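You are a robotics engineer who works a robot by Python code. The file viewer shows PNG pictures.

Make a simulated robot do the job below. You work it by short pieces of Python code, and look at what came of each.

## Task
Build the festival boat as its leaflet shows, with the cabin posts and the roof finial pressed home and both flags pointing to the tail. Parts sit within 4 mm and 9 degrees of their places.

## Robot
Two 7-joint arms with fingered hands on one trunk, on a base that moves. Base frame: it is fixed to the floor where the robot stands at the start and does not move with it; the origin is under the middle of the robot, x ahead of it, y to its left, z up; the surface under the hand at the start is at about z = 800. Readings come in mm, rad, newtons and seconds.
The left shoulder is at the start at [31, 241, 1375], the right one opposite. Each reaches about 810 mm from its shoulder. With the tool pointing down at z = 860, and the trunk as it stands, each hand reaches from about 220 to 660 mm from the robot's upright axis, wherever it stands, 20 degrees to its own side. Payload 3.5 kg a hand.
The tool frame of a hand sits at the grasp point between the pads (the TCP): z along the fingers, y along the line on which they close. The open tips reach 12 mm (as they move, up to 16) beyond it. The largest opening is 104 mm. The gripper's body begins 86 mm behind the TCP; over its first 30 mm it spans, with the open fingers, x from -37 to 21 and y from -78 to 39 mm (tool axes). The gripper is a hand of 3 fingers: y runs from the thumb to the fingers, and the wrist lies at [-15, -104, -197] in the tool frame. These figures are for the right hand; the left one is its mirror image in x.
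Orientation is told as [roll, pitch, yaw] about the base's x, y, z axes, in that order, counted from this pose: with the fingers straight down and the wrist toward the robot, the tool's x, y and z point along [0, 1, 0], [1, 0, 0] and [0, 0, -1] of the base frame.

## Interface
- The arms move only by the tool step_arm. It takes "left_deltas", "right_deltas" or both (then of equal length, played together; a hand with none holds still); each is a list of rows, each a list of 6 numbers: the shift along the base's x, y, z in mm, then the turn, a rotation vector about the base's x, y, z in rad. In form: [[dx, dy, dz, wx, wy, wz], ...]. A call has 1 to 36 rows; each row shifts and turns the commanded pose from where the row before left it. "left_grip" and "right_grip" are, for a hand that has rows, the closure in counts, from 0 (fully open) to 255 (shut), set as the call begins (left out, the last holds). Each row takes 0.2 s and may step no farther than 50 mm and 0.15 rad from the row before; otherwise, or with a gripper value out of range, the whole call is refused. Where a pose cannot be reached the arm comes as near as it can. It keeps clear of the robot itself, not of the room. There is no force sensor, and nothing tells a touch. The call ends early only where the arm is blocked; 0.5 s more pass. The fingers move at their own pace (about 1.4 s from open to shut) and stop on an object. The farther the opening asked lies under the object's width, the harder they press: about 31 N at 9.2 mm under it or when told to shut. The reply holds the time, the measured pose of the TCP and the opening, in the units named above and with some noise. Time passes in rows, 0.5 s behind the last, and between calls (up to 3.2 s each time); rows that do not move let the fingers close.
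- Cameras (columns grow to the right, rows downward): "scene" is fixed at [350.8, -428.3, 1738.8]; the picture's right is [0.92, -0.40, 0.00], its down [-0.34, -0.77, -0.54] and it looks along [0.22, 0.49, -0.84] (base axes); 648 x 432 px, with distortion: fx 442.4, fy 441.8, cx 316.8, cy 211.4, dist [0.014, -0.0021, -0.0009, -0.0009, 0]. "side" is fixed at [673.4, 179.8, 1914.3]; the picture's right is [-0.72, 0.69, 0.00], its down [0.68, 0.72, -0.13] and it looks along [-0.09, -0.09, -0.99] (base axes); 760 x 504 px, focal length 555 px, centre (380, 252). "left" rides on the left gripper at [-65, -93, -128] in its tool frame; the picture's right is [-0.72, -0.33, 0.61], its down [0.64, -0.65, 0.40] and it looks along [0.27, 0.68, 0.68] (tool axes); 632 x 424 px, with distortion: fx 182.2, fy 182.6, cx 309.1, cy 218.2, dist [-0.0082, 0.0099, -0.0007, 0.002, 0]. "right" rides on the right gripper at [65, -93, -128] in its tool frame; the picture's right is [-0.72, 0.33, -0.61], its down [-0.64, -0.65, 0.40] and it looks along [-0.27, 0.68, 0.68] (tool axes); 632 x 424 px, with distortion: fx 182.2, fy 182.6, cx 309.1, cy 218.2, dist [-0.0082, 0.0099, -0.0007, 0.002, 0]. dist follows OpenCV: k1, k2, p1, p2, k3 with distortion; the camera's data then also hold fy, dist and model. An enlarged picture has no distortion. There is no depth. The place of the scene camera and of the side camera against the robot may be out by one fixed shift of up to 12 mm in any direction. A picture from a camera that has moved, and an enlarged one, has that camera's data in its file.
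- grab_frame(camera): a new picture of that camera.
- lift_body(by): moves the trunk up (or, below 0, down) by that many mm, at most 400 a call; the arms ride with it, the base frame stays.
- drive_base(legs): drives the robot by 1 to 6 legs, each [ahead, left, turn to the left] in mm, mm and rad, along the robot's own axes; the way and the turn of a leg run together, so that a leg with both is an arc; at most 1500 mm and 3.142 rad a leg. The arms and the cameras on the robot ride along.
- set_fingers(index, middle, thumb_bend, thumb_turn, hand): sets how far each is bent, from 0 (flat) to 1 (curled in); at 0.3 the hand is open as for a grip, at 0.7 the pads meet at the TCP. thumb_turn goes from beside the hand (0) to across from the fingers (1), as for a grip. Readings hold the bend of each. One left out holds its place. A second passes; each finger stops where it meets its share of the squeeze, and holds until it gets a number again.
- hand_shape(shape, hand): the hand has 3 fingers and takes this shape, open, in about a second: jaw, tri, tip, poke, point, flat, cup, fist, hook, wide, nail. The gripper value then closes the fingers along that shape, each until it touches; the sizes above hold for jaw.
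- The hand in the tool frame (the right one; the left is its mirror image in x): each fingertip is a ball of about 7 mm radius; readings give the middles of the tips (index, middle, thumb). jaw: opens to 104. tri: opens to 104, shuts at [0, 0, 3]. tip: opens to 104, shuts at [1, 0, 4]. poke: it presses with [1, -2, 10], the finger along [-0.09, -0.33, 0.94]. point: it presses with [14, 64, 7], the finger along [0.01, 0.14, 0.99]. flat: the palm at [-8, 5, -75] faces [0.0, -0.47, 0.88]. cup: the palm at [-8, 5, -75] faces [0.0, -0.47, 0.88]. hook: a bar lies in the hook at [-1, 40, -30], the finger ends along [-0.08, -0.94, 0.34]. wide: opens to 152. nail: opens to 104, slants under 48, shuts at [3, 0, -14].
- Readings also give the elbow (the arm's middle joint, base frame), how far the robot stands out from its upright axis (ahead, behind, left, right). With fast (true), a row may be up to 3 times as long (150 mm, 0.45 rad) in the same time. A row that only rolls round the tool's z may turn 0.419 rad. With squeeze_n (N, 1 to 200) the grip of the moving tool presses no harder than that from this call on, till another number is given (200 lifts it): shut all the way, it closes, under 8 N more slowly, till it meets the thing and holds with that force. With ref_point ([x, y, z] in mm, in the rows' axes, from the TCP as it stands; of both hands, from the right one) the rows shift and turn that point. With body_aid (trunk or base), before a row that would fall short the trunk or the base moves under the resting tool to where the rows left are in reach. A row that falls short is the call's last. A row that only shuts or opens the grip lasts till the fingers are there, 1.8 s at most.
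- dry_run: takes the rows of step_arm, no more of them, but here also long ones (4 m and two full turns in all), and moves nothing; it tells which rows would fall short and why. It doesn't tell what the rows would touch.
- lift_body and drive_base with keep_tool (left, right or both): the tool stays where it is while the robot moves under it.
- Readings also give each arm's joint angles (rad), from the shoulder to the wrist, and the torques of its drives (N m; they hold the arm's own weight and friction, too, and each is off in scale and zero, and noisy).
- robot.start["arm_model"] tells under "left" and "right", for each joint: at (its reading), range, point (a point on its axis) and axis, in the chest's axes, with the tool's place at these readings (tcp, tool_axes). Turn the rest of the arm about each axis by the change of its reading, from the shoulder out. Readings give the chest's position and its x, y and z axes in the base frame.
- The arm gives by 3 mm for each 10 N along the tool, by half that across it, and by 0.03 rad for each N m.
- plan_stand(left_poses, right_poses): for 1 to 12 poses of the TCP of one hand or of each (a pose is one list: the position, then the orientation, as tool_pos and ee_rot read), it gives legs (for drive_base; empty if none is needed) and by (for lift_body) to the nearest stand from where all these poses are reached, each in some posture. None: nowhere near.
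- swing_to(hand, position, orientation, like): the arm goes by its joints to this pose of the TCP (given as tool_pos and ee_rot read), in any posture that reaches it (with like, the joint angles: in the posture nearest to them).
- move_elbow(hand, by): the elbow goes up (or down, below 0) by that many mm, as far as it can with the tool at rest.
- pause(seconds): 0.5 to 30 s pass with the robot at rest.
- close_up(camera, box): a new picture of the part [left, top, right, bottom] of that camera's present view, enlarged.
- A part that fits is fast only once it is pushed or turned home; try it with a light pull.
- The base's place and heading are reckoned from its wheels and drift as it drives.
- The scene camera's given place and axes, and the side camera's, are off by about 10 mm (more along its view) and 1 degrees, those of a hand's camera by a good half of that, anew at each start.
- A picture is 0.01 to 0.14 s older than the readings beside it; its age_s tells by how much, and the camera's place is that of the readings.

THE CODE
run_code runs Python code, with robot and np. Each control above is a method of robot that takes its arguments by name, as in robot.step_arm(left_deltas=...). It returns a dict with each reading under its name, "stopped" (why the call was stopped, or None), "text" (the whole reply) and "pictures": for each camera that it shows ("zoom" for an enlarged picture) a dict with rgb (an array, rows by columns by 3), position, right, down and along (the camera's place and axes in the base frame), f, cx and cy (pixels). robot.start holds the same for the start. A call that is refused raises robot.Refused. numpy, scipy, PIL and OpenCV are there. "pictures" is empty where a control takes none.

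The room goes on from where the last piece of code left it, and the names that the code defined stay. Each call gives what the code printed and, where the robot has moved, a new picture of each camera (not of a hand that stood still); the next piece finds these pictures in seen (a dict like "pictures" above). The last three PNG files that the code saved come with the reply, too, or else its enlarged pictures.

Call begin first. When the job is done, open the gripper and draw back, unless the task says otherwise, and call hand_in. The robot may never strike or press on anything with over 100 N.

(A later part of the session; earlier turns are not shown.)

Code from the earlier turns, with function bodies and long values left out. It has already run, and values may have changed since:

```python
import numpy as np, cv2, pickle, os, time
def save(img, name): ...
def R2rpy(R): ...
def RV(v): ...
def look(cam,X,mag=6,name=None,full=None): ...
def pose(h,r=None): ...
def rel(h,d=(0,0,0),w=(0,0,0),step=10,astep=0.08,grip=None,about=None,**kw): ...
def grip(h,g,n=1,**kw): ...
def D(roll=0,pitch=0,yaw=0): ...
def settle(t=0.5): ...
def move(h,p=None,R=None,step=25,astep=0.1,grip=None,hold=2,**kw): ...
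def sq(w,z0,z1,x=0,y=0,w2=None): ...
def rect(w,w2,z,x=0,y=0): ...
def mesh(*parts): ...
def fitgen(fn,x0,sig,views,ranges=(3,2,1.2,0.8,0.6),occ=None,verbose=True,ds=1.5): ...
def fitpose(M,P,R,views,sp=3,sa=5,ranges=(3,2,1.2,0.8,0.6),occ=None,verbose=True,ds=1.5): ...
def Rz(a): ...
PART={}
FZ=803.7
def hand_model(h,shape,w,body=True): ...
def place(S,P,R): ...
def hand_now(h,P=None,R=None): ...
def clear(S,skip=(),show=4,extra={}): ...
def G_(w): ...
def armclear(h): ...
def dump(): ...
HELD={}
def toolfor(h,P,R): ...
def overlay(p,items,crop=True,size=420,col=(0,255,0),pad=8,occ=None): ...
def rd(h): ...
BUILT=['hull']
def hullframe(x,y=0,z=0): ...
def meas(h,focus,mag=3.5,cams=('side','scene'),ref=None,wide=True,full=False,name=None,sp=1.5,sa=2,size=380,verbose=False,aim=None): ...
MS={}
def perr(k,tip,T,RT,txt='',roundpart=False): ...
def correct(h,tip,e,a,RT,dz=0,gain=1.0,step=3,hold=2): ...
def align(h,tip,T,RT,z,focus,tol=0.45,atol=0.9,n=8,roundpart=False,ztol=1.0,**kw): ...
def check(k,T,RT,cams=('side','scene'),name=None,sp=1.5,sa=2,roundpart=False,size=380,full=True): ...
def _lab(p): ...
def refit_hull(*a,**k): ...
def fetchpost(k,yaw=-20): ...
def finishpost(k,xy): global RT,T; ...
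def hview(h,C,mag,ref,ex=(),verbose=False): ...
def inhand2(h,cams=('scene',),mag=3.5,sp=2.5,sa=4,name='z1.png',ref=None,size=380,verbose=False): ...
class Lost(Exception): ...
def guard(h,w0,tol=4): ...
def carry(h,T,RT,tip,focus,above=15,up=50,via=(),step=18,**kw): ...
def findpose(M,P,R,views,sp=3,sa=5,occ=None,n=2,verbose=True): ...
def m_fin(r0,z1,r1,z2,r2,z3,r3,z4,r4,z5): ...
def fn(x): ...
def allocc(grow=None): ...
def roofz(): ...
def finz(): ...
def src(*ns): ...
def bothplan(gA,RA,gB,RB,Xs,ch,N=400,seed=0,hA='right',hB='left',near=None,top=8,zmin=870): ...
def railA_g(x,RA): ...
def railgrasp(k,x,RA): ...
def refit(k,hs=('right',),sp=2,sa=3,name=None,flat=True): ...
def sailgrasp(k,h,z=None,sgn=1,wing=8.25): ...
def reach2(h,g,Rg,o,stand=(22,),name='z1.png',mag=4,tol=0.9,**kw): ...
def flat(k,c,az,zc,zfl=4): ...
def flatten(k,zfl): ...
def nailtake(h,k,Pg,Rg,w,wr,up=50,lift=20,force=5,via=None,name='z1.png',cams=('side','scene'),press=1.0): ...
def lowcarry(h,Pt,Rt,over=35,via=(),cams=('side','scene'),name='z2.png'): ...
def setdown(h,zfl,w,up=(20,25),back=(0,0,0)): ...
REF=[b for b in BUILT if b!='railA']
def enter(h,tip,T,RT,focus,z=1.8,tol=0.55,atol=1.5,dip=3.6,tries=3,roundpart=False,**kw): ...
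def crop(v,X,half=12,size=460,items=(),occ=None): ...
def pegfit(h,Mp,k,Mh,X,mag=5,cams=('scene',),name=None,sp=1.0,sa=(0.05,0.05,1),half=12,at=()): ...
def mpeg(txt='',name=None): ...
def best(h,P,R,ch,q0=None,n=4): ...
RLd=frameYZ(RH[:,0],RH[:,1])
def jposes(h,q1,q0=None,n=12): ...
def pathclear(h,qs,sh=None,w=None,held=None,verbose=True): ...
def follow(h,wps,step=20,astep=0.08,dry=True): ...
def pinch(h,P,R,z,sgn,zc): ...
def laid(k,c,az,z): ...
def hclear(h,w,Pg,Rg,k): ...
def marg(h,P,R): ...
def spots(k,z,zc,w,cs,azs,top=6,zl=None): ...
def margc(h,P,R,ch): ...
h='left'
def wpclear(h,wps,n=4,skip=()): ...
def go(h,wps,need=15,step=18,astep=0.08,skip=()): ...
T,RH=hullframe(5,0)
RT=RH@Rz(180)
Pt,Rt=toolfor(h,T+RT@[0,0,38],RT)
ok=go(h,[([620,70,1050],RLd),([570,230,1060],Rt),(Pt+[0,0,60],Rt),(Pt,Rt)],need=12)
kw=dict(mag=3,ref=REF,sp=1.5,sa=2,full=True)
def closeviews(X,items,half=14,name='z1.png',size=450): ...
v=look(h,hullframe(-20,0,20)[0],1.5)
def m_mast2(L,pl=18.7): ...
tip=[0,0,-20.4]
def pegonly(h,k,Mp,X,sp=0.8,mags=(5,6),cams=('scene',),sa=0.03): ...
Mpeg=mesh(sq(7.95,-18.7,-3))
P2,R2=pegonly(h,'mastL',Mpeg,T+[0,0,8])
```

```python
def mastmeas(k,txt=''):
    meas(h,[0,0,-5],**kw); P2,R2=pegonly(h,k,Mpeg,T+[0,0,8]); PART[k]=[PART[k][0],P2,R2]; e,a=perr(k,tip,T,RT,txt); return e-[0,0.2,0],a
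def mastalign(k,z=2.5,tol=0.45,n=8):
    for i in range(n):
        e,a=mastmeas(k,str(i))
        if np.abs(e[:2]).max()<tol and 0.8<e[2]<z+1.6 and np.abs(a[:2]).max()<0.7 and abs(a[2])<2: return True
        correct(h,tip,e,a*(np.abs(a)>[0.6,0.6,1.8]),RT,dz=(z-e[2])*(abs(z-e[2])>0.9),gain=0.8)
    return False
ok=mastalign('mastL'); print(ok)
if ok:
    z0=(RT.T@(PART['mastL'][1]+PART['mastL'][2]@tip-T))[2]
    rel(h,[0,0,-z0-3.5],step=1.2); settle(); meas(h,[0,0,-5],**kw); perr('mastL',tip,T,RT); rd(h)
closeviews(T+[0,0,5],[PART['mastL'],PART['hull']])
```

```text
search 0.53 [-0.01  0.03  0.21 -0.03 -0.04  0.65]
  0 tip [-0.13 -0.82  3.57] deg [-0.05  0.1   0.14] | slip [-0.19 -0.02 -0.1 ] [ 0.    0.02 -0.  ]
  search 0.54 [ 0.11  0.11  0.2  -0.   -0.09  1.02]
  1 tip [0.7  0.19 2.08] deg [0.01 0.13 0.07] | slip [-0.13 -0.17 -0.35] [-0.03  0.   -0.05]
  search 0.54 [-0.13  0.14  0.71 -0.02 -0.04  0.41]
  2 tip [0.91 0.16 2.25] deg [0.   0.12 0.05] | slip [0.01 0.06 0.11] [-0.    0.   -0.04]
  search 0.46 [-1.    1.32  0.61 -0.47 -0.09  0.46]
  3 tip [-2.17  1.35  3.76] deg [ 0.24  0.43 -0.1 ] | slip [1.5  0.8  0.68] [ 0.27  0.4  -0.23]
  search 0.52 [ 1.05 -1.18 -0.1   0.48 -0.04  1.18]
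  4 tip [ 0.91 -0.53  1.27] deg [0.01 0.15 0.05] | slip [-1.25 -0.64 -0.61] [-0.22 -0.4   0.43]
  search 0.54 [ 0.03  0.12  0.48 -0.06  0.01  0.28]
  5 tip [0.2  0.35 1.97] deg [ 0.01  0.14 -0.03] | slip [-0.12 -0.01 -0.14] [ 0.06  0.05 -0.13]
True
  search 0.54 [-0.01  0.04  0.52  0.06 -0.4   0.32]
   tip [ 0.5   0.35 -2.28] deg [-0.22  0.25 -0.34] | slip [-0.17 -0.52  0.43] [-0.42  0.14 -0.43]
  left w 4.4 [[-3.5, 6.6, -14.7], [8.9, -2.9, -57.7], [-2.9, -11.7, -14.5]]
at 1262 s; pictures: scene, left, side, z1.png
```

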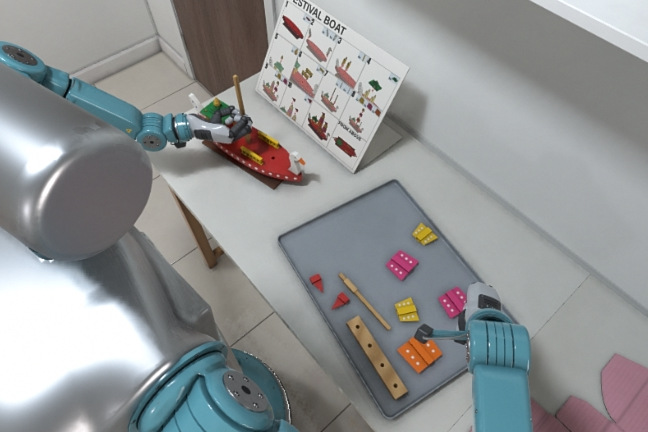

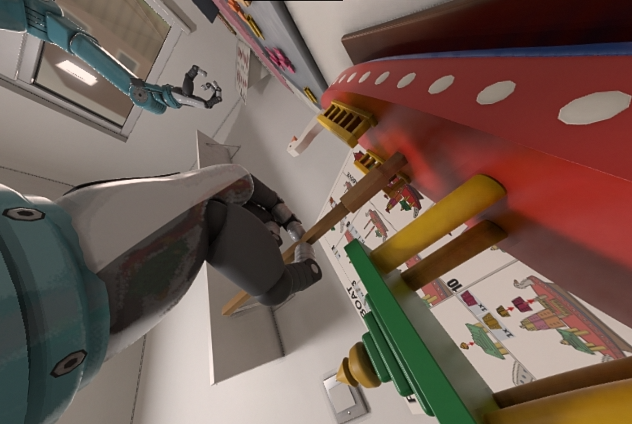

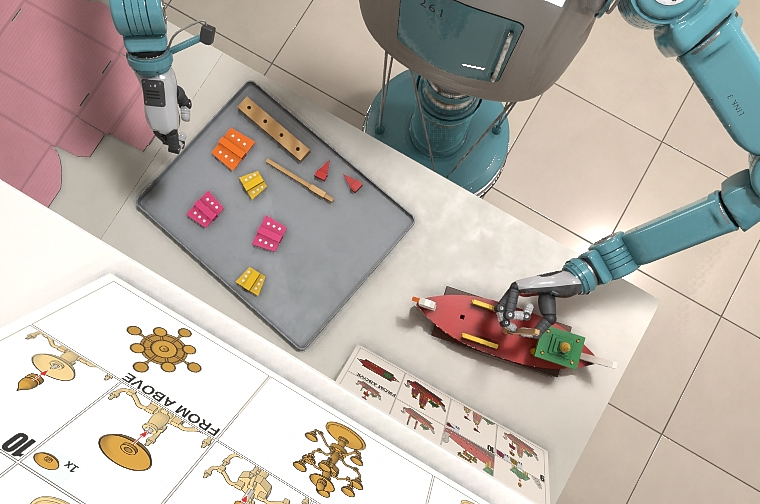

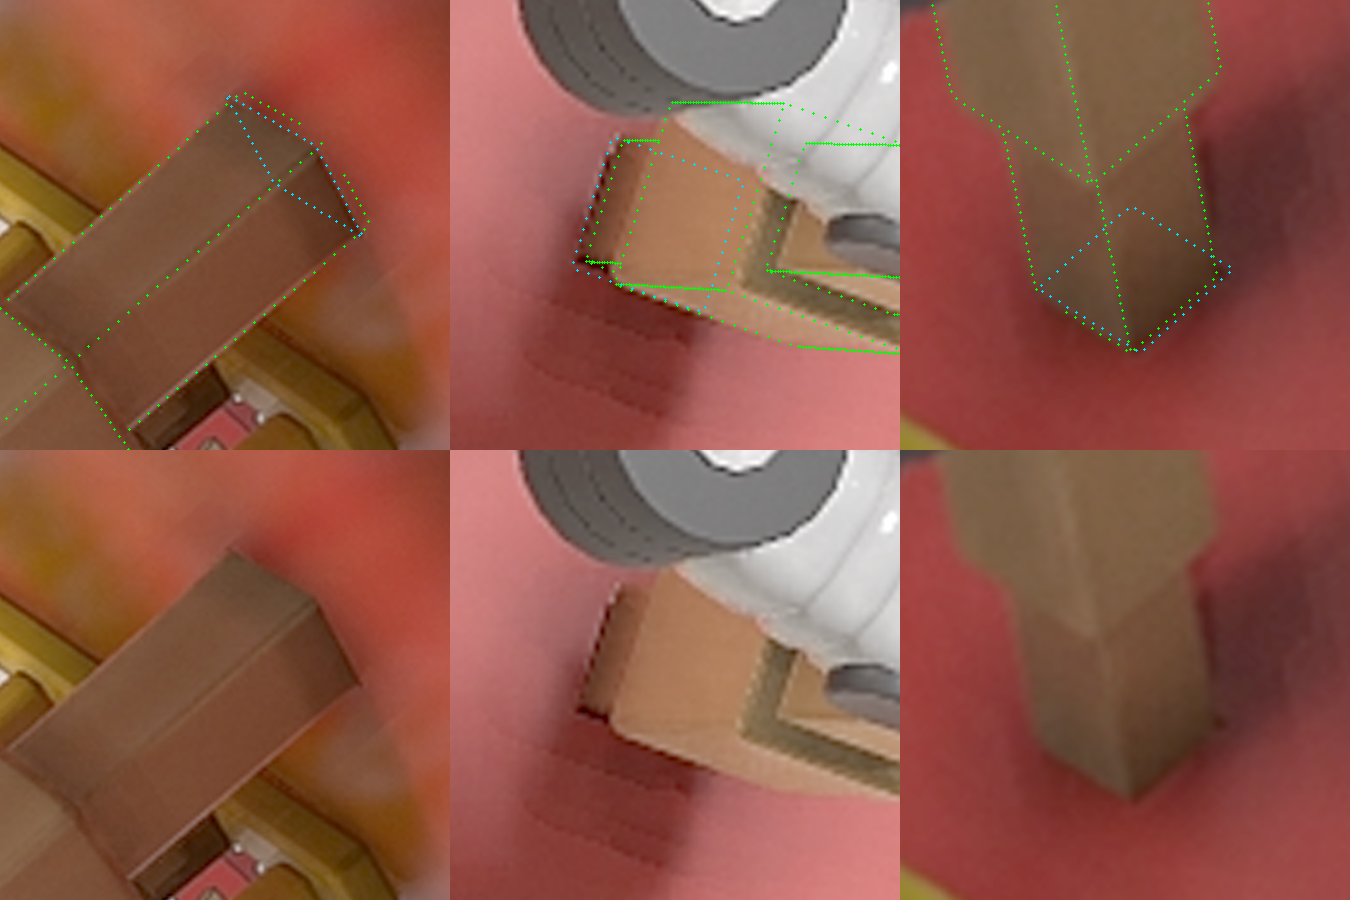

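```python
def m_mastup(L): return mesh(sq(11.7,0,30),sq(7.95,30,L-1.5),rect(5.6,5.6,L))
def mastdown(k,L,zg):
    PART[k][0]=m_mastup(L); stall=0
    for i in range(9):
        M,P,R=PART[k]; e=RT.T@(P-T); eg=RT.T@(P+R@[0,0,zg]-T)
        if e[2]<0.7 or stall>=2: break
        dz=min(4.5,e[2]+0.2); rel(h,RT@[-0.6*eg[0],-0.6*eg[1],-dz],step=1.5); settle(); meas(h,[0,0,20],**kw); e2,a=perr(k,[0,0,0],T,RT,'dz %.1f'%dz)
        stall=stall+1 if e[2]-e2[2]<0.4*dz else 0
    return e[2]
print(mastdown('mastL',200,84)); rd(h); closeviews(T+[0,0,8],[PART['mastL']])
```

```text
search 0.55 [-0.61  0.28  0.46  0.05  0.47  0.23]
  dz 4.5 tip [ 0.69  0.27 13.62] deg [ 0.16 -0.21 -0.47] | slip [1.19 1.23 0.19] [ 0.45 -0.39 -0.07]
  search 0.56 [ 1.28 -0.26 -0.25  0.07  0.31  0.72]
  dz 4.5 tip [0.73 0.46 8.67] deg [ 0.49 -0.45 -0.3 ] | slip [-0.26 -0.38 -0.22] [ 0.33 -0.35  0.13]
  search 0.56 [-0.18 -0.05 -0.12  0.48  0.24  0.89]
  dz 4.5 tip [0.56 0.37 4.07] deg [ 0.44 -1.08  0.04] | slip [ 1.06  0.12 -0.02] [-0.01 -0.62  0.33]
  search 0.56 [ 0.23  0.18  0.63 -0.77 -0.36  0.92]
  dz 4.3 tip [0.91 0.34 0.8 ] deg [ 0.63 -0.32  0.1 ] | slip [-1.41 -0.11  0.08] [0.1  0.72 0.04]
  search 0.47 [-1.66  1.44  0.83 -0.45 -1.02  0.99]
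  dz 1.0 tip [-2.37  0.65  1.02] deg [0.05 0.71 0.72] | slip [ 0.12 -0.23  0.74] [-0.59  1.07  0.52]
  search 0.54 [ 0.5  -1.14  1.63  0.54  0.56  0.87]
  dz 1.2 tip [1.07 0.31 0.2 ] deg [ 0.2  -0.23  0.57] | slip [0.49 0.64 1.48] [ 0.3  -0.96  0.02]
0.19692142783100153
  left w 3.8 [[-3.3, 7.0, -13.7], [8.9, -2.9, -57.7], [-2.6, -12.4, -15.0]]
at 1271 s; pictures: scene, left, side, z1.png
```

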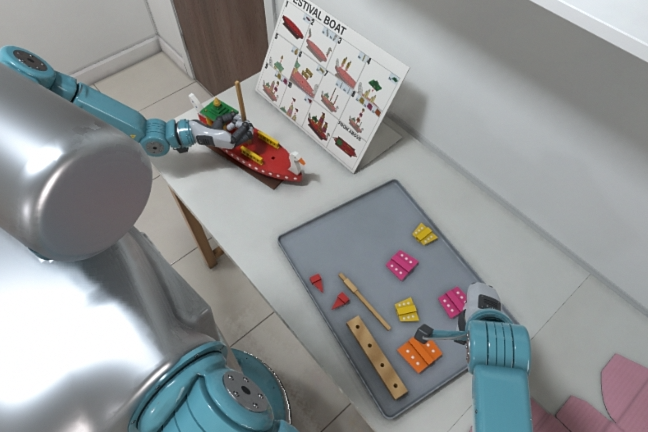

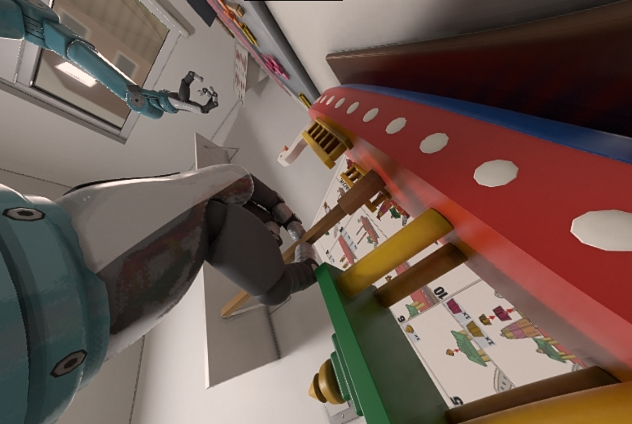

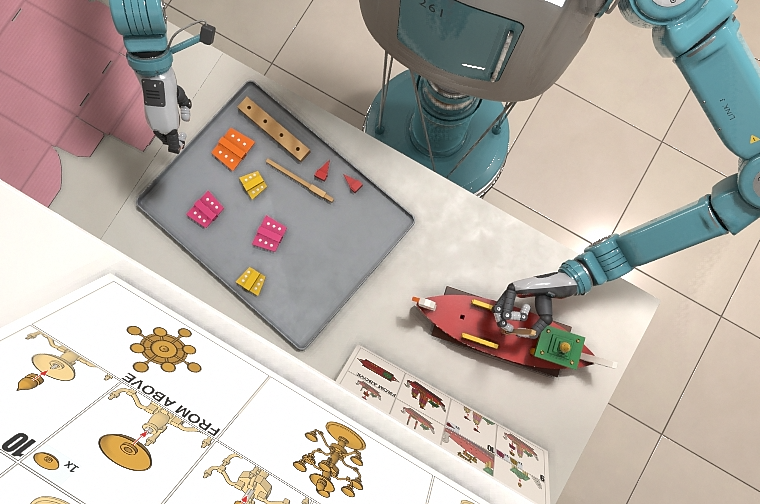

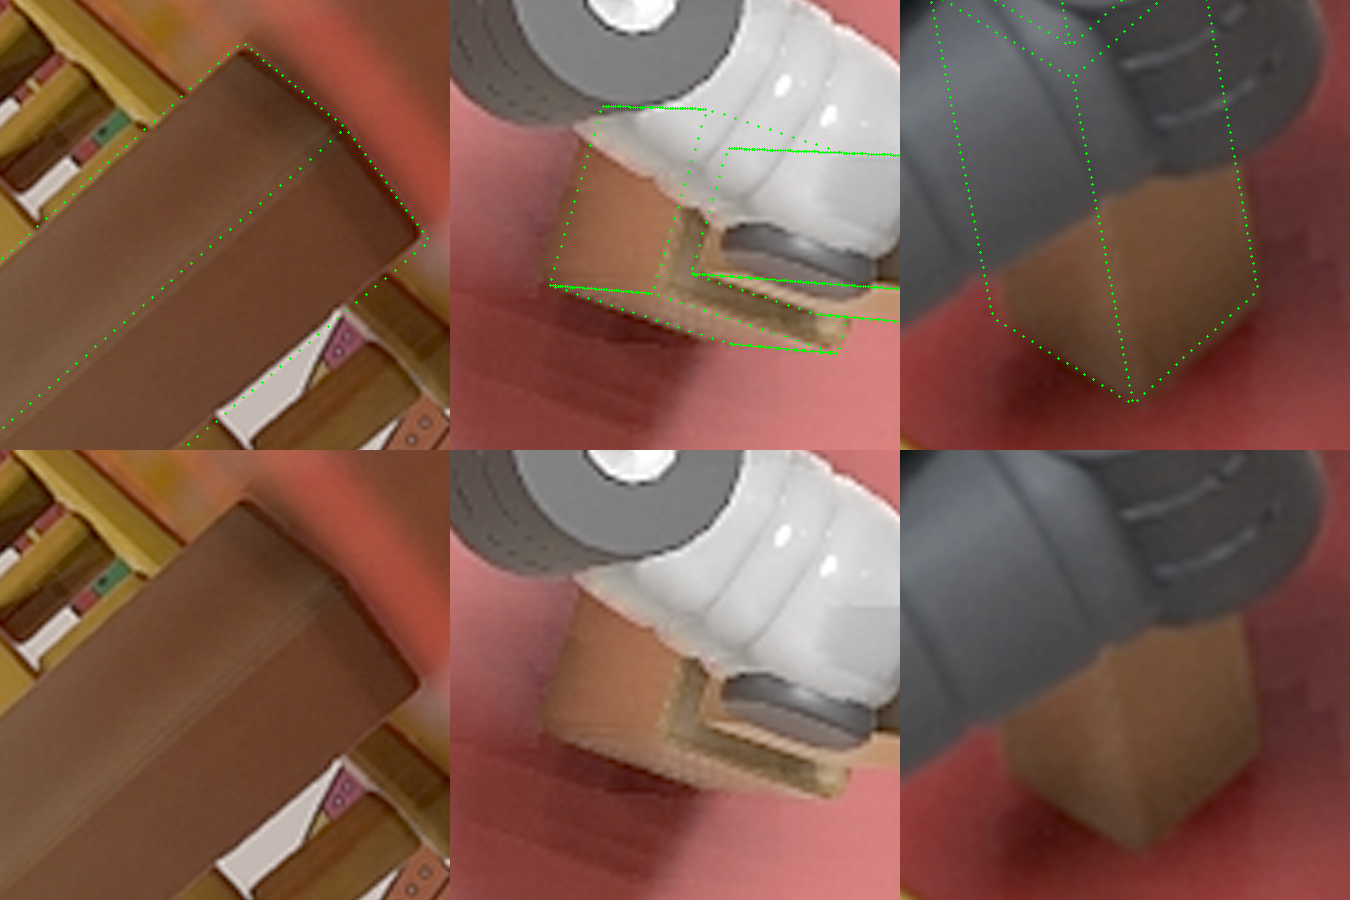

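```python
grip(h,G_(26)); HELD.pop(h); rd(h); z_=pose(h)[1][:,2]
rel(h,-z_*30+[0,0,3],step=5); rel(h,-z_*30+[0,0,30],step=10); settle(); refit_hull(sp=1.5)
T,RH=hullframe(5,0); RT=RH@Rz(180); PART['mastL']=[m_mastup(200),T,RT]
check('mastL',T,RT,cams=('side','scene','left'),name='z1.png',sp=1,sa=1.5); M,P,R=PART['mastL']; print('top',RT.T@(P+R@[0,0,200]-T)); BUILT.append('mastL'); REF=[b for b in BUILT if b not in('railA','railB','mastL')]; dump()
o=spots('mastS',54,FZ+7,18,[(x,y) for x in(580,600,620) for y in(-20,0,20)],(30,50,70,90,110,125))
```

```text
left w 25.1 [[-2.2, 20.6, -13.6], [9.1, -3.7, -46.9], [-1.6, -20.0, -13.9]]
  hull moved [0.  0.1 0. ] deg 0.05
  fit side 643/710, scene 627/707, left 343/431
  moved [ 0.    0.    0.72 -0.01 -0.   -0.01] sd [0.05 0.06 0.31 0.07 0.05 0.66]
  mastL origin tip [0.58 0.25 2.57] deg [-0.01 -0.11 -0.06] | slip
top [  0.2    0.28 202.57]
  right pick 1 yaw -165 marg 0.37 clear 0.6
  right pick -1 yaw 15 marg 0.48 clear 5.3
   ((580, 20), 30, -1, 26, 25, 22, np.float64(0.66), np.float64(0.73))
   ((600, 0), 50, -1, 20, 53, 52, np.float64(0.61), np.float64(0.61))
   ((600, 20), 30, -1, 27, 27, 24, np.float64(0.59), np.float64(0.69))
   ((600, -20), 50, -1, 25, 45, 52, np.float64(0.57), np.float64(0.69))
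   ((620, 0), 50, -1, 33, 49, 54, np.float64(0.55), np.float64(0.55))
   ((580, -20), 70, -1, 16, 34, 29, np.float64(0.6), np.float64(0.55))
at 1276 s; pictures: scene, left, side, z1.png
```

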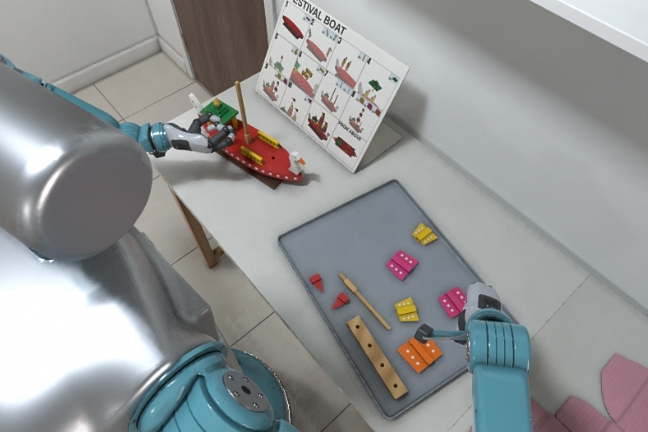

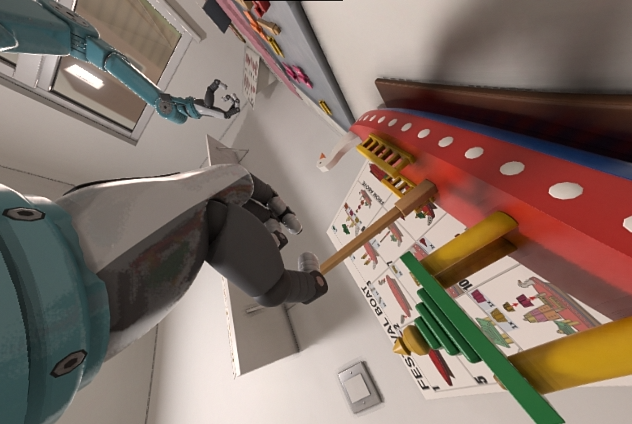

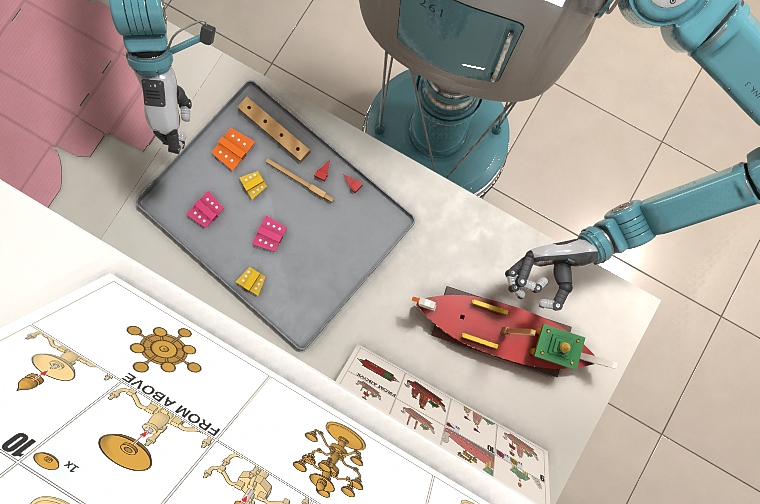

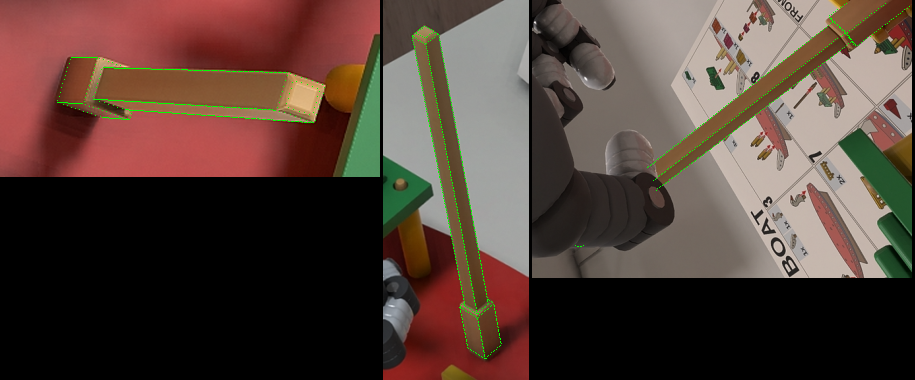

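```python
PART['mastL']=[m_mastup(200),T,RT]
vl=hview('left',T+[0,0,15],5,REF); vs_=look('scene',T+[0,0,15],6); vt=look('scene',T+[0,0,200],6); vd=look('side',T+[0,0,200],6)
save(np.hstack([crop(vl,T+[0,0,15],24,470,items=[PART['mastL']]),crop(vs_,T+[0,0,15],24,470,items=[PART['mastL']]),crop(vt,T+[0,0,198],12,470,items=[PART['mastL']]),crop(vd,T+[0,0,198],12,470,items=[PART['mastL']])]),'z1.png')
```

```text
at 1276 s; pictures: z1.png
```

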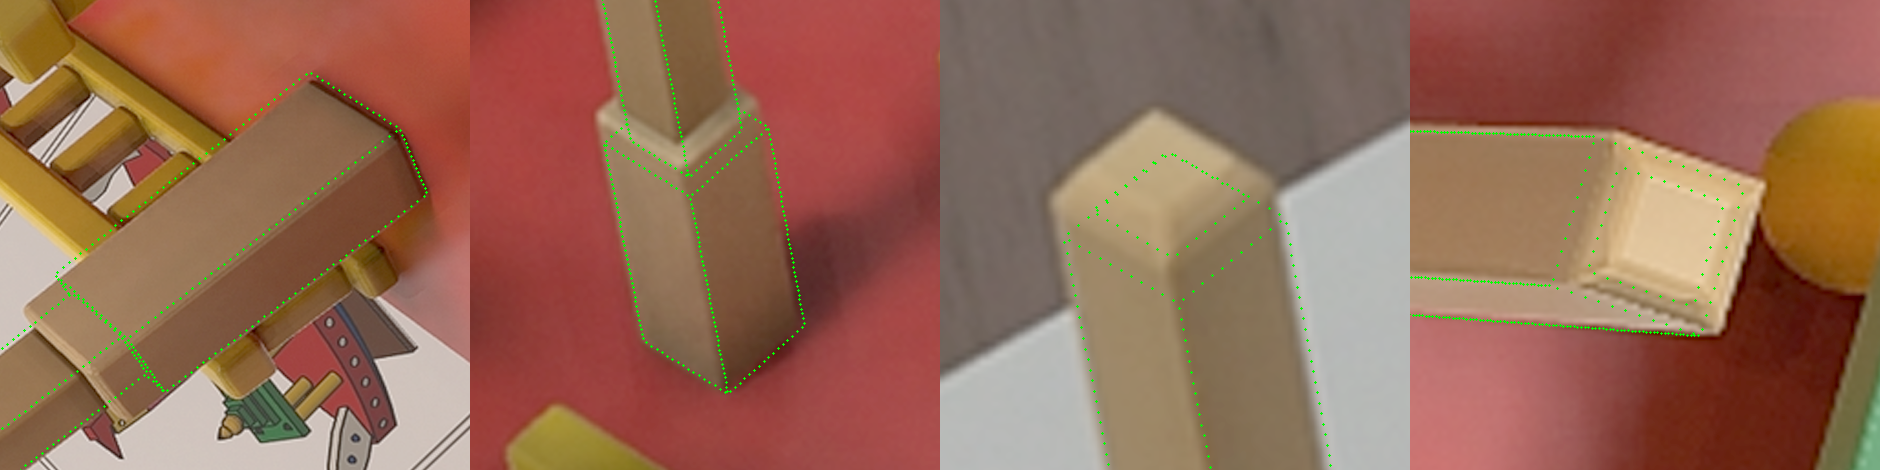

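```python
def m_mastup(L,ch=33.7): return mesh(sq(11.7,0,ch),sq(7.95,ch,L-1.8),rect(5.4,5.4,L))
def m_mast2(L,pl=18.5,ch=33.7): return mesh(sq(7.95,-pl,0),sq(11.7,0,ch),sq(7.95,ch,L-1.8),rect(5.4,5.4,L),rect(5.8,5.8,-pl-1.7))
fn=lambda x:(m_mastup(204),m_mastup(204+x[0],33.7+x[1])[0]@(RT@RV(np.radians([x[2],x[3],0]))).T+T+RT@[x[4],x[5],0])
x,sd=fitgen(fn,np.zeros(6),np.array([2,1,1,1,0.4,0.4]),[vl,vs_,vt,vd],(1.5,1,0.6),allocc(),True,0.8); print(x,sd)
LL=204+x[0]; LS=LL-60; PART['mastL']=[m_mastup(LL),T+RT@[x[4],x[5],0],RT@RV(np.radians([x[2],x[3],0]))]
M,P,R=PART['mastS']; PART['mastS']=[m_mast2(LS),P-R[:,2]*1.5,R]
move('right',[660,-200,940],D(0,0,20)); settle(); refit('mastS',name='z1.png'); dump()
h='right'; M,P,R=PART['mastS']
for z in(50,56,62,68): Pg,Rg=pinch(h,P,R,z,-1,FZ+7); print(z,clear(place(hand_model(h,'nail',18),Pg,Rg),skip=['mastS'],show=0)[:3])
```

```text
fit left 229/370, scene 584/613, scene 455/478, side 838/900
[-0.87  0.32  0.02 -0.1   0.35  0.33] [0.33 0.17 0.04 0.06 0.11 0.09]
move off by [0.72 0.44 2.93] deg 0.3
  search 0.75 [ 0.33 -1.61  0.06  0.31 -0.37 -0.01]
  refit mastS [577.21 -83.45 810.5 ] moved [ 0.43 -1.57  0.15] [ 0.49 -0.39 -0.03] up-az -75.5
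50 [('flagA', np.float64(1.394838888749291)), ('table', np.float64(3.4000000000000457)), ('rack', np.float64(12.15028514438241))]
56 [('table', np.float64(3.4000000000000457)), ('rack', np.float64(6.226036205114459)), ('flagA', np.float64(7.388740870778239))]
62 [('rack', np.float64(0.2954838397971873)), ('table', np.float64(3.4000000000000457)), ('flagA', np.float64(13.385226073231546))]
68 [('rack', np.float64(-5.615113485880568)), ('table', np.float64(3.4000000000000457)), ('flagA', np.float64(19.382685593269713))]
at 1278 s; pictures: scene, right, side, z1.png
```

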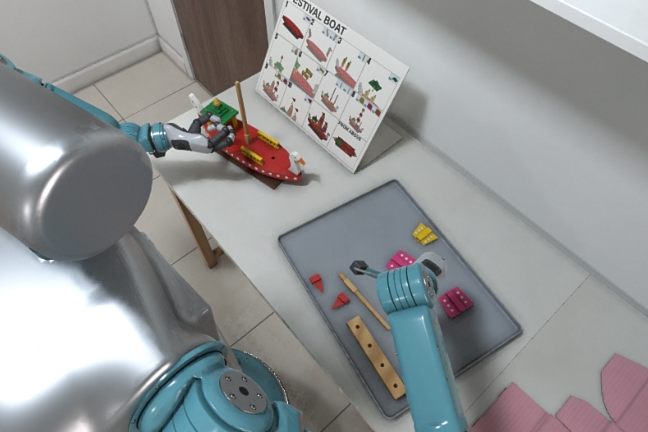

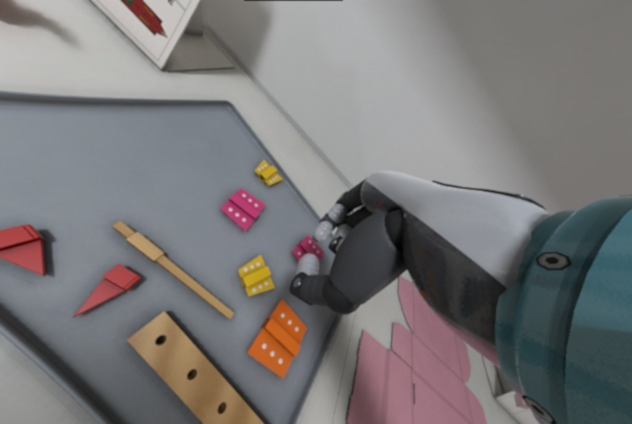

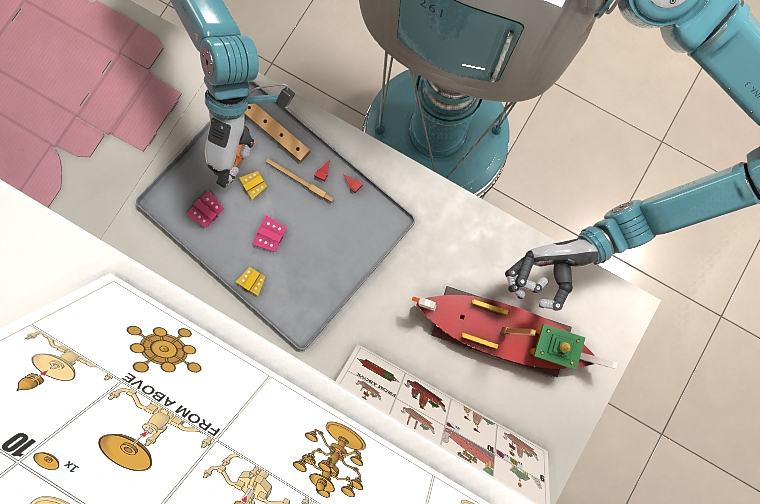

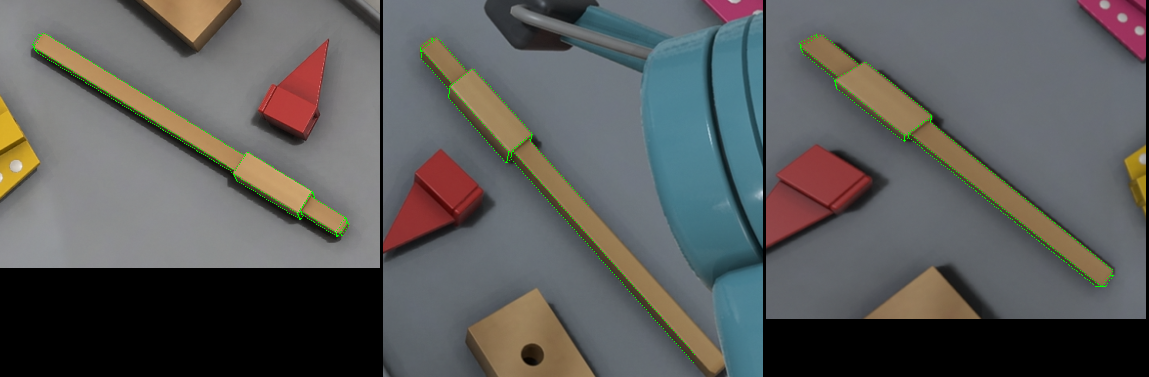

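```python
Pg,Rg=pinch(h,P,R,55.5,-1,FZ+7)
o=nailtake(h,'mastS',Pg,Rg,18,(1.5,8),up=60,lift=20,name='z2.png')
if o:
    Pt,Rt=flat('mastS',np.array([600.,-10]),50,55,zfl=6.2)
    o=lowcarry(h,Pt,Rt,over=42,via=[(np.array([625.,-70,842]),D(0,0,40)),(np.array([610.,-20,842]),D(0,0,100))],name='z3.png')
    M,P,R=PART['mastS']; print([(P+R@[0,0,z])[2]-FZ for z in(-18,15,140)])
    setdown(h,6.0,19,up=(20,40),back=(10,-40,0))
```

```text
clear table 3.4, mastS 4.3, rack 6.7, flagA 6.9
move off by [-0.31 -1.29 -2.27] deg 0.1
  arm right rim 168, rack 172 q [ 0.52  0.73 -0.95  2.19  0.16 -1.52  1.2 ] marg 0.32
    err [ -0.53   0.08 -21.58] deg [ 0.04  0.21 -0.25]
    err [ 0.96  0.22 -4.73] deg [-0.35 -0.24  0.38]
  arm right rack 134, rim 137 q [ 0.46  0.7  -1.01  2.05  0.05 -1.38  1.24] marg 0.46
  right w 7.1 [[3.6, 8.6, -15.0], [-8.4, -3.1, -49.3], [2.3, -12.2, -16.2]]
  right w 4.5 [[4.0, 8.2, -14.5], [-7.4, -2.1, -56.9], [3.4, -10.4, -16.1]]
  search 0.56 [-1.96  0.34 -0.6  -1.21  5.6   4.27]
  fit right 157/233, side 206/282, scene 96/156
  moved [-0.   -0.   -0.   -0.04  0.1   0.  ] sd [0.09 0.16 0.19 0.39 0.88 0.09]
  in hand [ 58.72  -5.64 -13.33] change [ 0.73 -5.04  0.47] [ 6.54  0.11 -4.35] tool-read [-0.3  -1.    0.05]
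[[ 0.08 -0.02 -1.  ]
 [ 0.99  0.1   0.07]
 [ 0.1  -0.99  0.03]]
  clear table 4.4, PB 61.6, rim 63.3, flagB 64.6
move off by [ 0.05 -1.61 -2.25] deg 0.2
  arm right PB 125, mastS 138 q [ 1.02  0.3  -1.17  0.97  1.73 -1.28 -1.59] marg 0.70
  search 0.66 [-0.13  0.35  0.05 -0.06 -1.03 -2.48]
  fit right 190/226, side 153/194, scene 168/240
  moved [-0.   -0.   -0.01 -0.02 -0.02 -0.  ] sd [0.14 0.15 0.2  0.61 0.67 0.1 ]
  in hand [ 58.75  -3.4  -12.58] change [0.03 2.24 0.76] [ 1.02 -0.94  2.43] tool-read [-0.25  0.62  0.67]
  above target [-1.57  0.29  5.84]
[np.float64(11.801471455671958), np.float64(12.245839275806702), np.float64(13.929050715711014)]
  search 0.71 [ 1.01  0.82 -0.43 -0.6   1.35 -0.52]
  refit mastS [563.86 -50.76 809.97] moved [0.79 1.08 0.86] [-0.59  1.96 -0.41] up-az 47.2
at 1304 s; pictures: scene, right, side, z2.png, z3.png, z1.png
```

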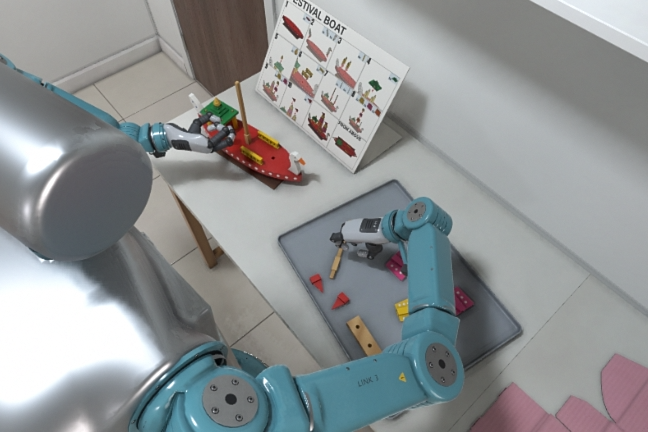

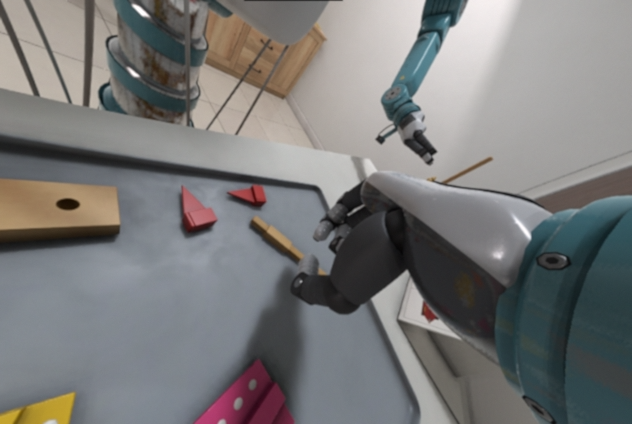

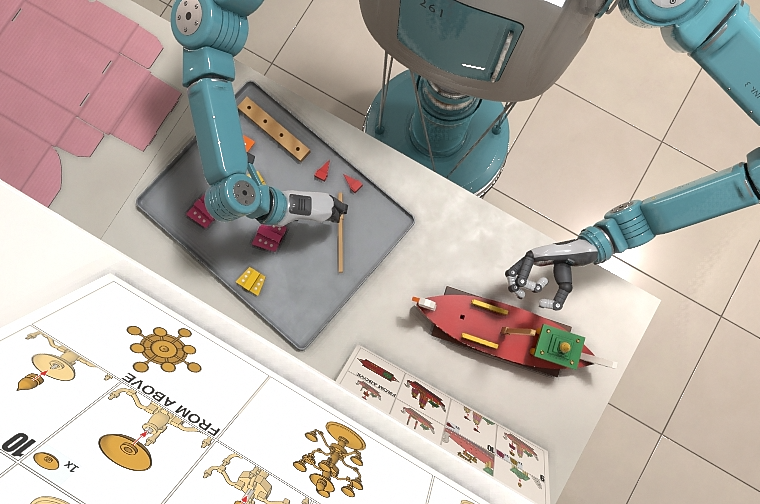

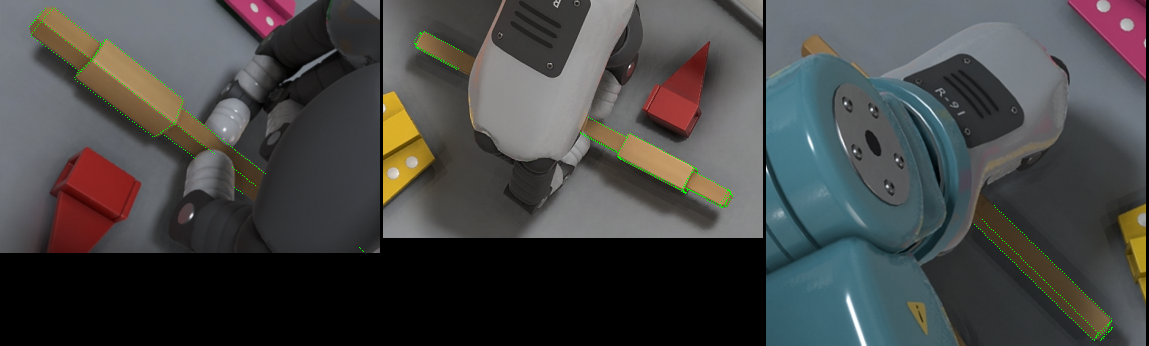

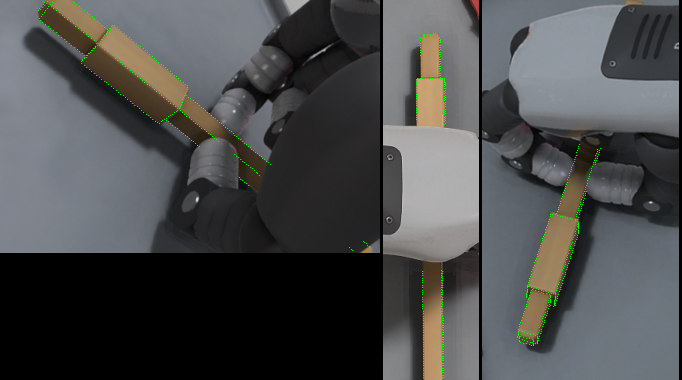

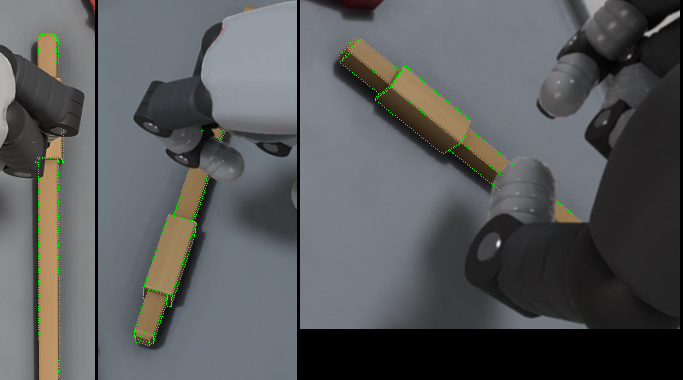

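```python
move('right',[690,-300,960],D(0,0,50)); armclear('right')
h='left'; M,P,R=PART['mastS']; Pg,Rg=pinch(h,P,R,70,-1,FZ+7); print(Pg,np.degrees(R2rpy(Rg)))
assert go(h,[([470,270,1000],RLd),([540,130,1000],D(60,0,-55)),([590,40,930],D(10,0,-45))],step=25,astep=0.1)
o=nailtake(h,'mastS',Pg,Rg,18,(1.5,8),up=60,lift=18,name='z2.png',cams=('side','scene','right'))
ok=go(h,[(pose(h)[0]+[0,0,50],pose(h)[1]),([620,10,915],D(30,0,-50)),([630,30,940],D(60,0,-58)),([630,50,950],RLd)]); print(ok)
settle(1); rd(h); o=inhand2(h,cams=('side','scene','right'),mag=3,name='z1.png',sa=6); print(HELD[h][2])
```

```text
arm right rack 293, rim 295 q [ 0.87  1.46 -0.97  1.98  1.41 -0.76  0.01] marg 0.54
[613.37   1.78 796.7 ] [  0.     0.   -42.82]
   to [ 470.  270. 1000.] 55 hand-mastL
   to [ 540.  130. 1000.] 96 hand-mastL
   to [590.  40. 930.] 114 hand-head
  arm left mastL 138, head 192 q [ 1.46  0.42 -1.66  1.76  0.99 -0.84  0.3 ] marg 0.75
  clear table 3.4, mastS 4.3, PB 52.2, rim 52.7
  arm left mastL 125, head 131 q [ 1.31  0.24 -1.66  1.4   1.17 -0.71  0.13] marg 0.64
    err [  0.53   0.69 -21.01] deg [-0.21 -0.18 -0.13]
    err [ 0.09 -0.59 -4.11] deg [0.09 0.03 0.18]
  arm left head 98, mastL 129 q [ 1.23  0.2  -1.71  1.26  1.16 -0.59  0.05] marg 0.60
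  left w 7.1 [[-3.9, 8.6, -15.6], [9.2, -4.5, -48.4], [-2.7, -11.7, -16.0]]
  left w 4.3 [[-4.0, 8.7, -14.1], [9.5, -4.5, -55.6], [-2.5, -11.2, -14.7]]
  search 0.59 [-1.07  1.89 -2.67  4.74  2.13 -2.31]
  fit left 151/244, side 159/178, scene 236/276, right 95/276
  moved [ 0.    0.01 -0.    0.09  0.07  0.  ] sd [0.13 0.14 0.2  0.57 0.57 0.09]
  in hand [-71.38  -4.67  -8.55] change [ 0.82 -4.07  4.45] [5.56 2.54 2.16] tool-read [-0.42 -0.18 -0.04]
[[ 0.04 -0.05  1.  ]
 [-0.99  0.1   0.04]
 [-0.1  -0.99 -0.04]]
   to [614.   2. 864.] 21 part-flagB
   to [620.  10. 915.] 54 part-flagB
   to [630.  30. 940.] 64 part-flagB
   to [630.  50. 950.] 43 hand-rim
  arm left table 118, rim 120 q [ 1.25  0.31 -2.05  1.78 -0.76 -1.22  0.48] marg 0.52
True
  left w 4.3 [[-4.0, 8.7, -14.1], [9.5, -4.5, -55.6], [-2.5, -11.2, -14.7]]
  search 0.52 [-1.71 -0.07  0.4  -0.21  1.22  0.54]
  fit left 162/256, side 216/308, scene 184/210, right 64/131
  moved [ 0.   -0.    0.    0.    0.   -0.02] sd [0.1  0.11 0.22 0.13 0.1  1.08]
  in hand [-70.97  -5.77 -10.95] change [ 0.42 -1.1  -2.41] [ 0.45 -1.11  0.47] tool-read [-0.43 -0.88 -0.82]
[[ 0.05 -0.03  1.  ]
 [-0.99  0.1   0.05]
 [-0.1  -0.99 -0.02]]
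at 1329 s; pictures: scene, right, left, side, z2.png, z1.png
```

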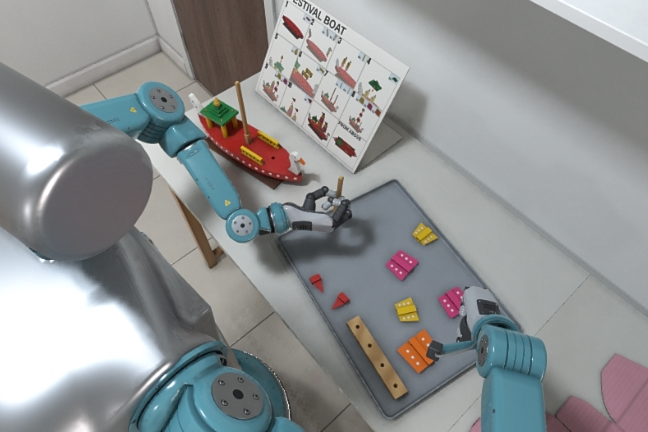

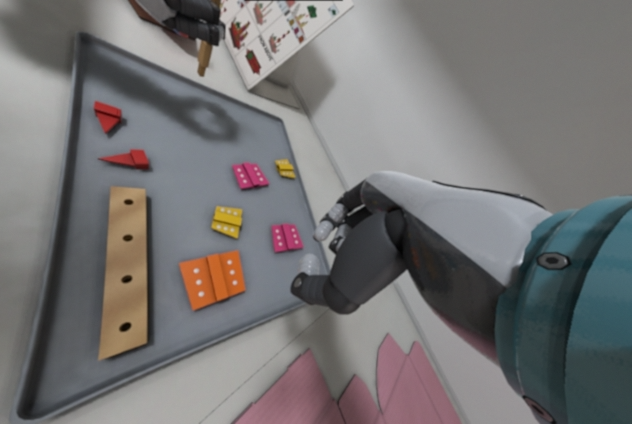

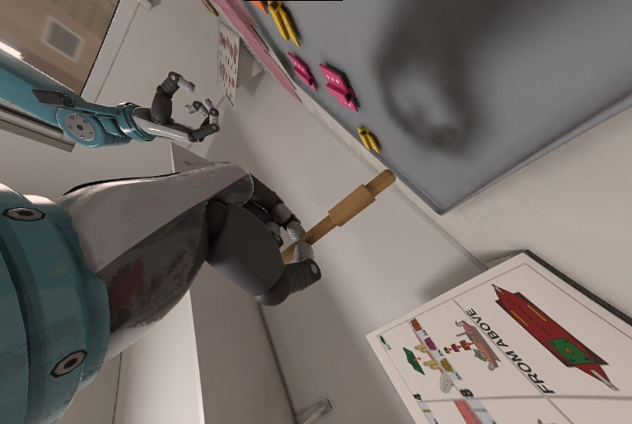

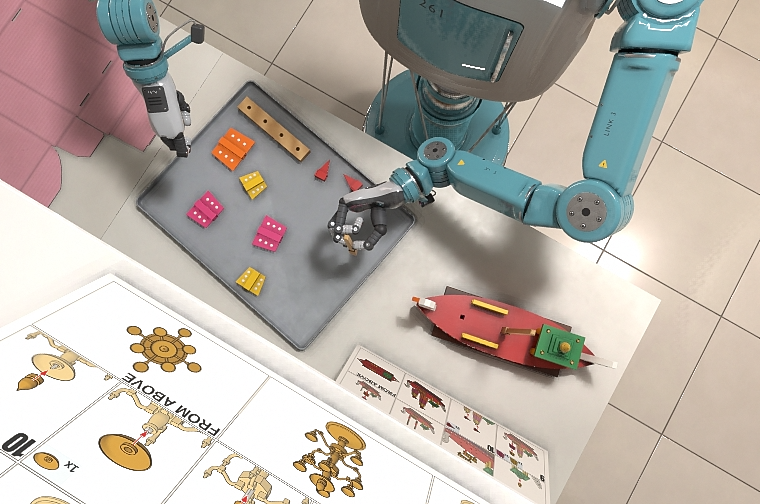

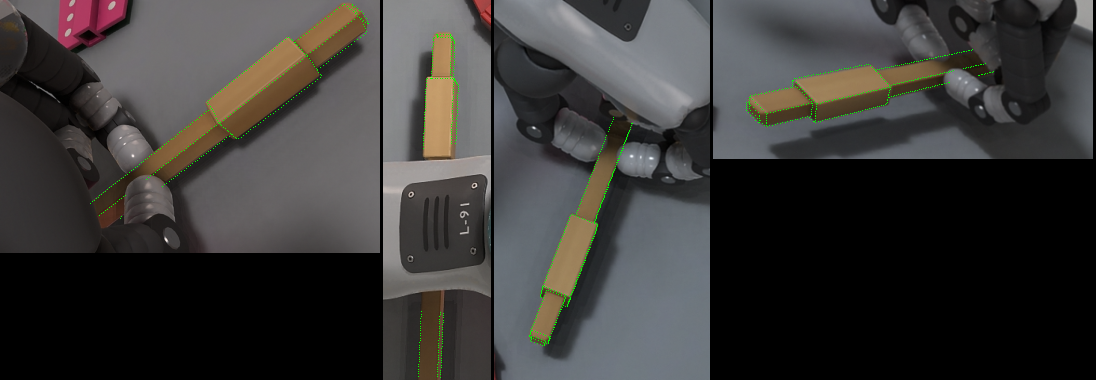

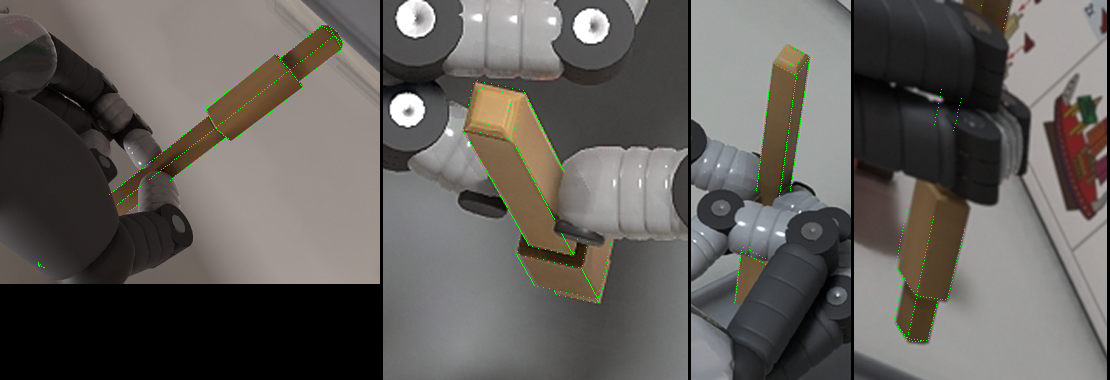

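```python
PART['hull']=[mesh(rect(8.6,8.6,0,88)),*PART['hull'][1:]]; REF=[b for b in BUILT if b not in('railA','railB')]; kw['ref']=REF
T,RH=hullframe(88,0); RT=RH@Rz(180); tip=[0,0,-20.2]
Pt,Rt=toolfor(h,T+RT@[0,0,40],RT); print(Pt,np.degrees(R2rpy(Rt)))
print(clear(hand_now(h,Pt-[0,0,40],Rt),skip=['mastS'])[0])
ok=go(h,[([600,70,1040],RLd),([545,210,1045],Rt),(Pt+[0,0,70],Rt),(Pt,Rt)],need=12)
if ok:
    settle(); meas(h,[0,0,5],mag=3,full=True,name='z2.png',verbose=True,sp=2,sa=3,ref=REF); perr('mastS',tip,T,RT)
    align(h,tip,T,RT,6,[0,0,-5],tol=1.0,atol=1.2,n=3,ztol=2,**kw); closeviews(T+[0,0,10],[PART['mastS'],PART['hull']],half=20)
```

```text
[563.23 282.58 961.08] [ 88.68  -2.76 -67.95]
  clear head 17.3, table 25.5, mastL 34.7, railB 35.9
('head', np.float64(17.330516322351013))
   to [ 600.   70. 1040.] 68 hand-rim
   to [ 545.  210. 1045.] 54 part-head
   to [ 563.  283. 1031.] 35 hand-mastL
   to [563. 283. 961.] 22 part-hullbody
  arm left roof 109, post0 117 q [ 1.36  1.03 -2.12  1.83 -1.49 -0.81  1.22] marg 0.45
  fit left 139/364, left 472/653
  cam corr [-0.95 -0.09 -0.41 -0.04  0.01 -0.04] sd [0.24 0.23 0.3  0.07 0.09 0.08]
  search 0.53 [ 1.41 -1.51 -0.7  -2.96 -0.02  1.  ]
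  fit left 274/364, side 388/460, scene 190/252
  moved [-0.   -0.   -0.    0.   -0.   -0.08] sd [0.11 0.09 0.2  0.1  0.11 0.98]
   tip [-5.03  3.25 18.77] deg [1.32 2.59 0.6 ] | slip [-3.99  0.51 -0.97] [1.34 2.66 0.73]
  0 tip [-5.03  3.25 18.77] deg [1.32 2.59 0.6 ] | slip [-3.99  0.51 -0.97] [1.34 2.66 0.73]
  search 0.52 [-0.83  0.53  0.51 -0.46 -0.06  0.35]
  1 tip [-0.44 -0.46  9.84] deg [ 0.06  0.49 -0.47] | slip [0.94 0.71 0.6 ] [ 0.21  0.33 -0.02]
  search 0.51 [0.45 0.31 0.21 3.06 1.89 0.51]
  2 tip [5.28 0.07 7.21] deg [ 0.38 -3.07  0.05] | slip [ 2.77 -0.39  0.5 ] [ 0.23 -3.54  0.41]
  search 0.54 [-0.62  0.16 -0.37  0.18 -0.01  0.71]
  3 tip [1.34 0.66 5.56] deg [-0.14 -0.36  0.2 ] | slip [ 0.7   0.47 -0.09] [-0.04 -0.23  0.21]
at 1337 s; pictures: scene, left, side, z2.png, z1.png
```

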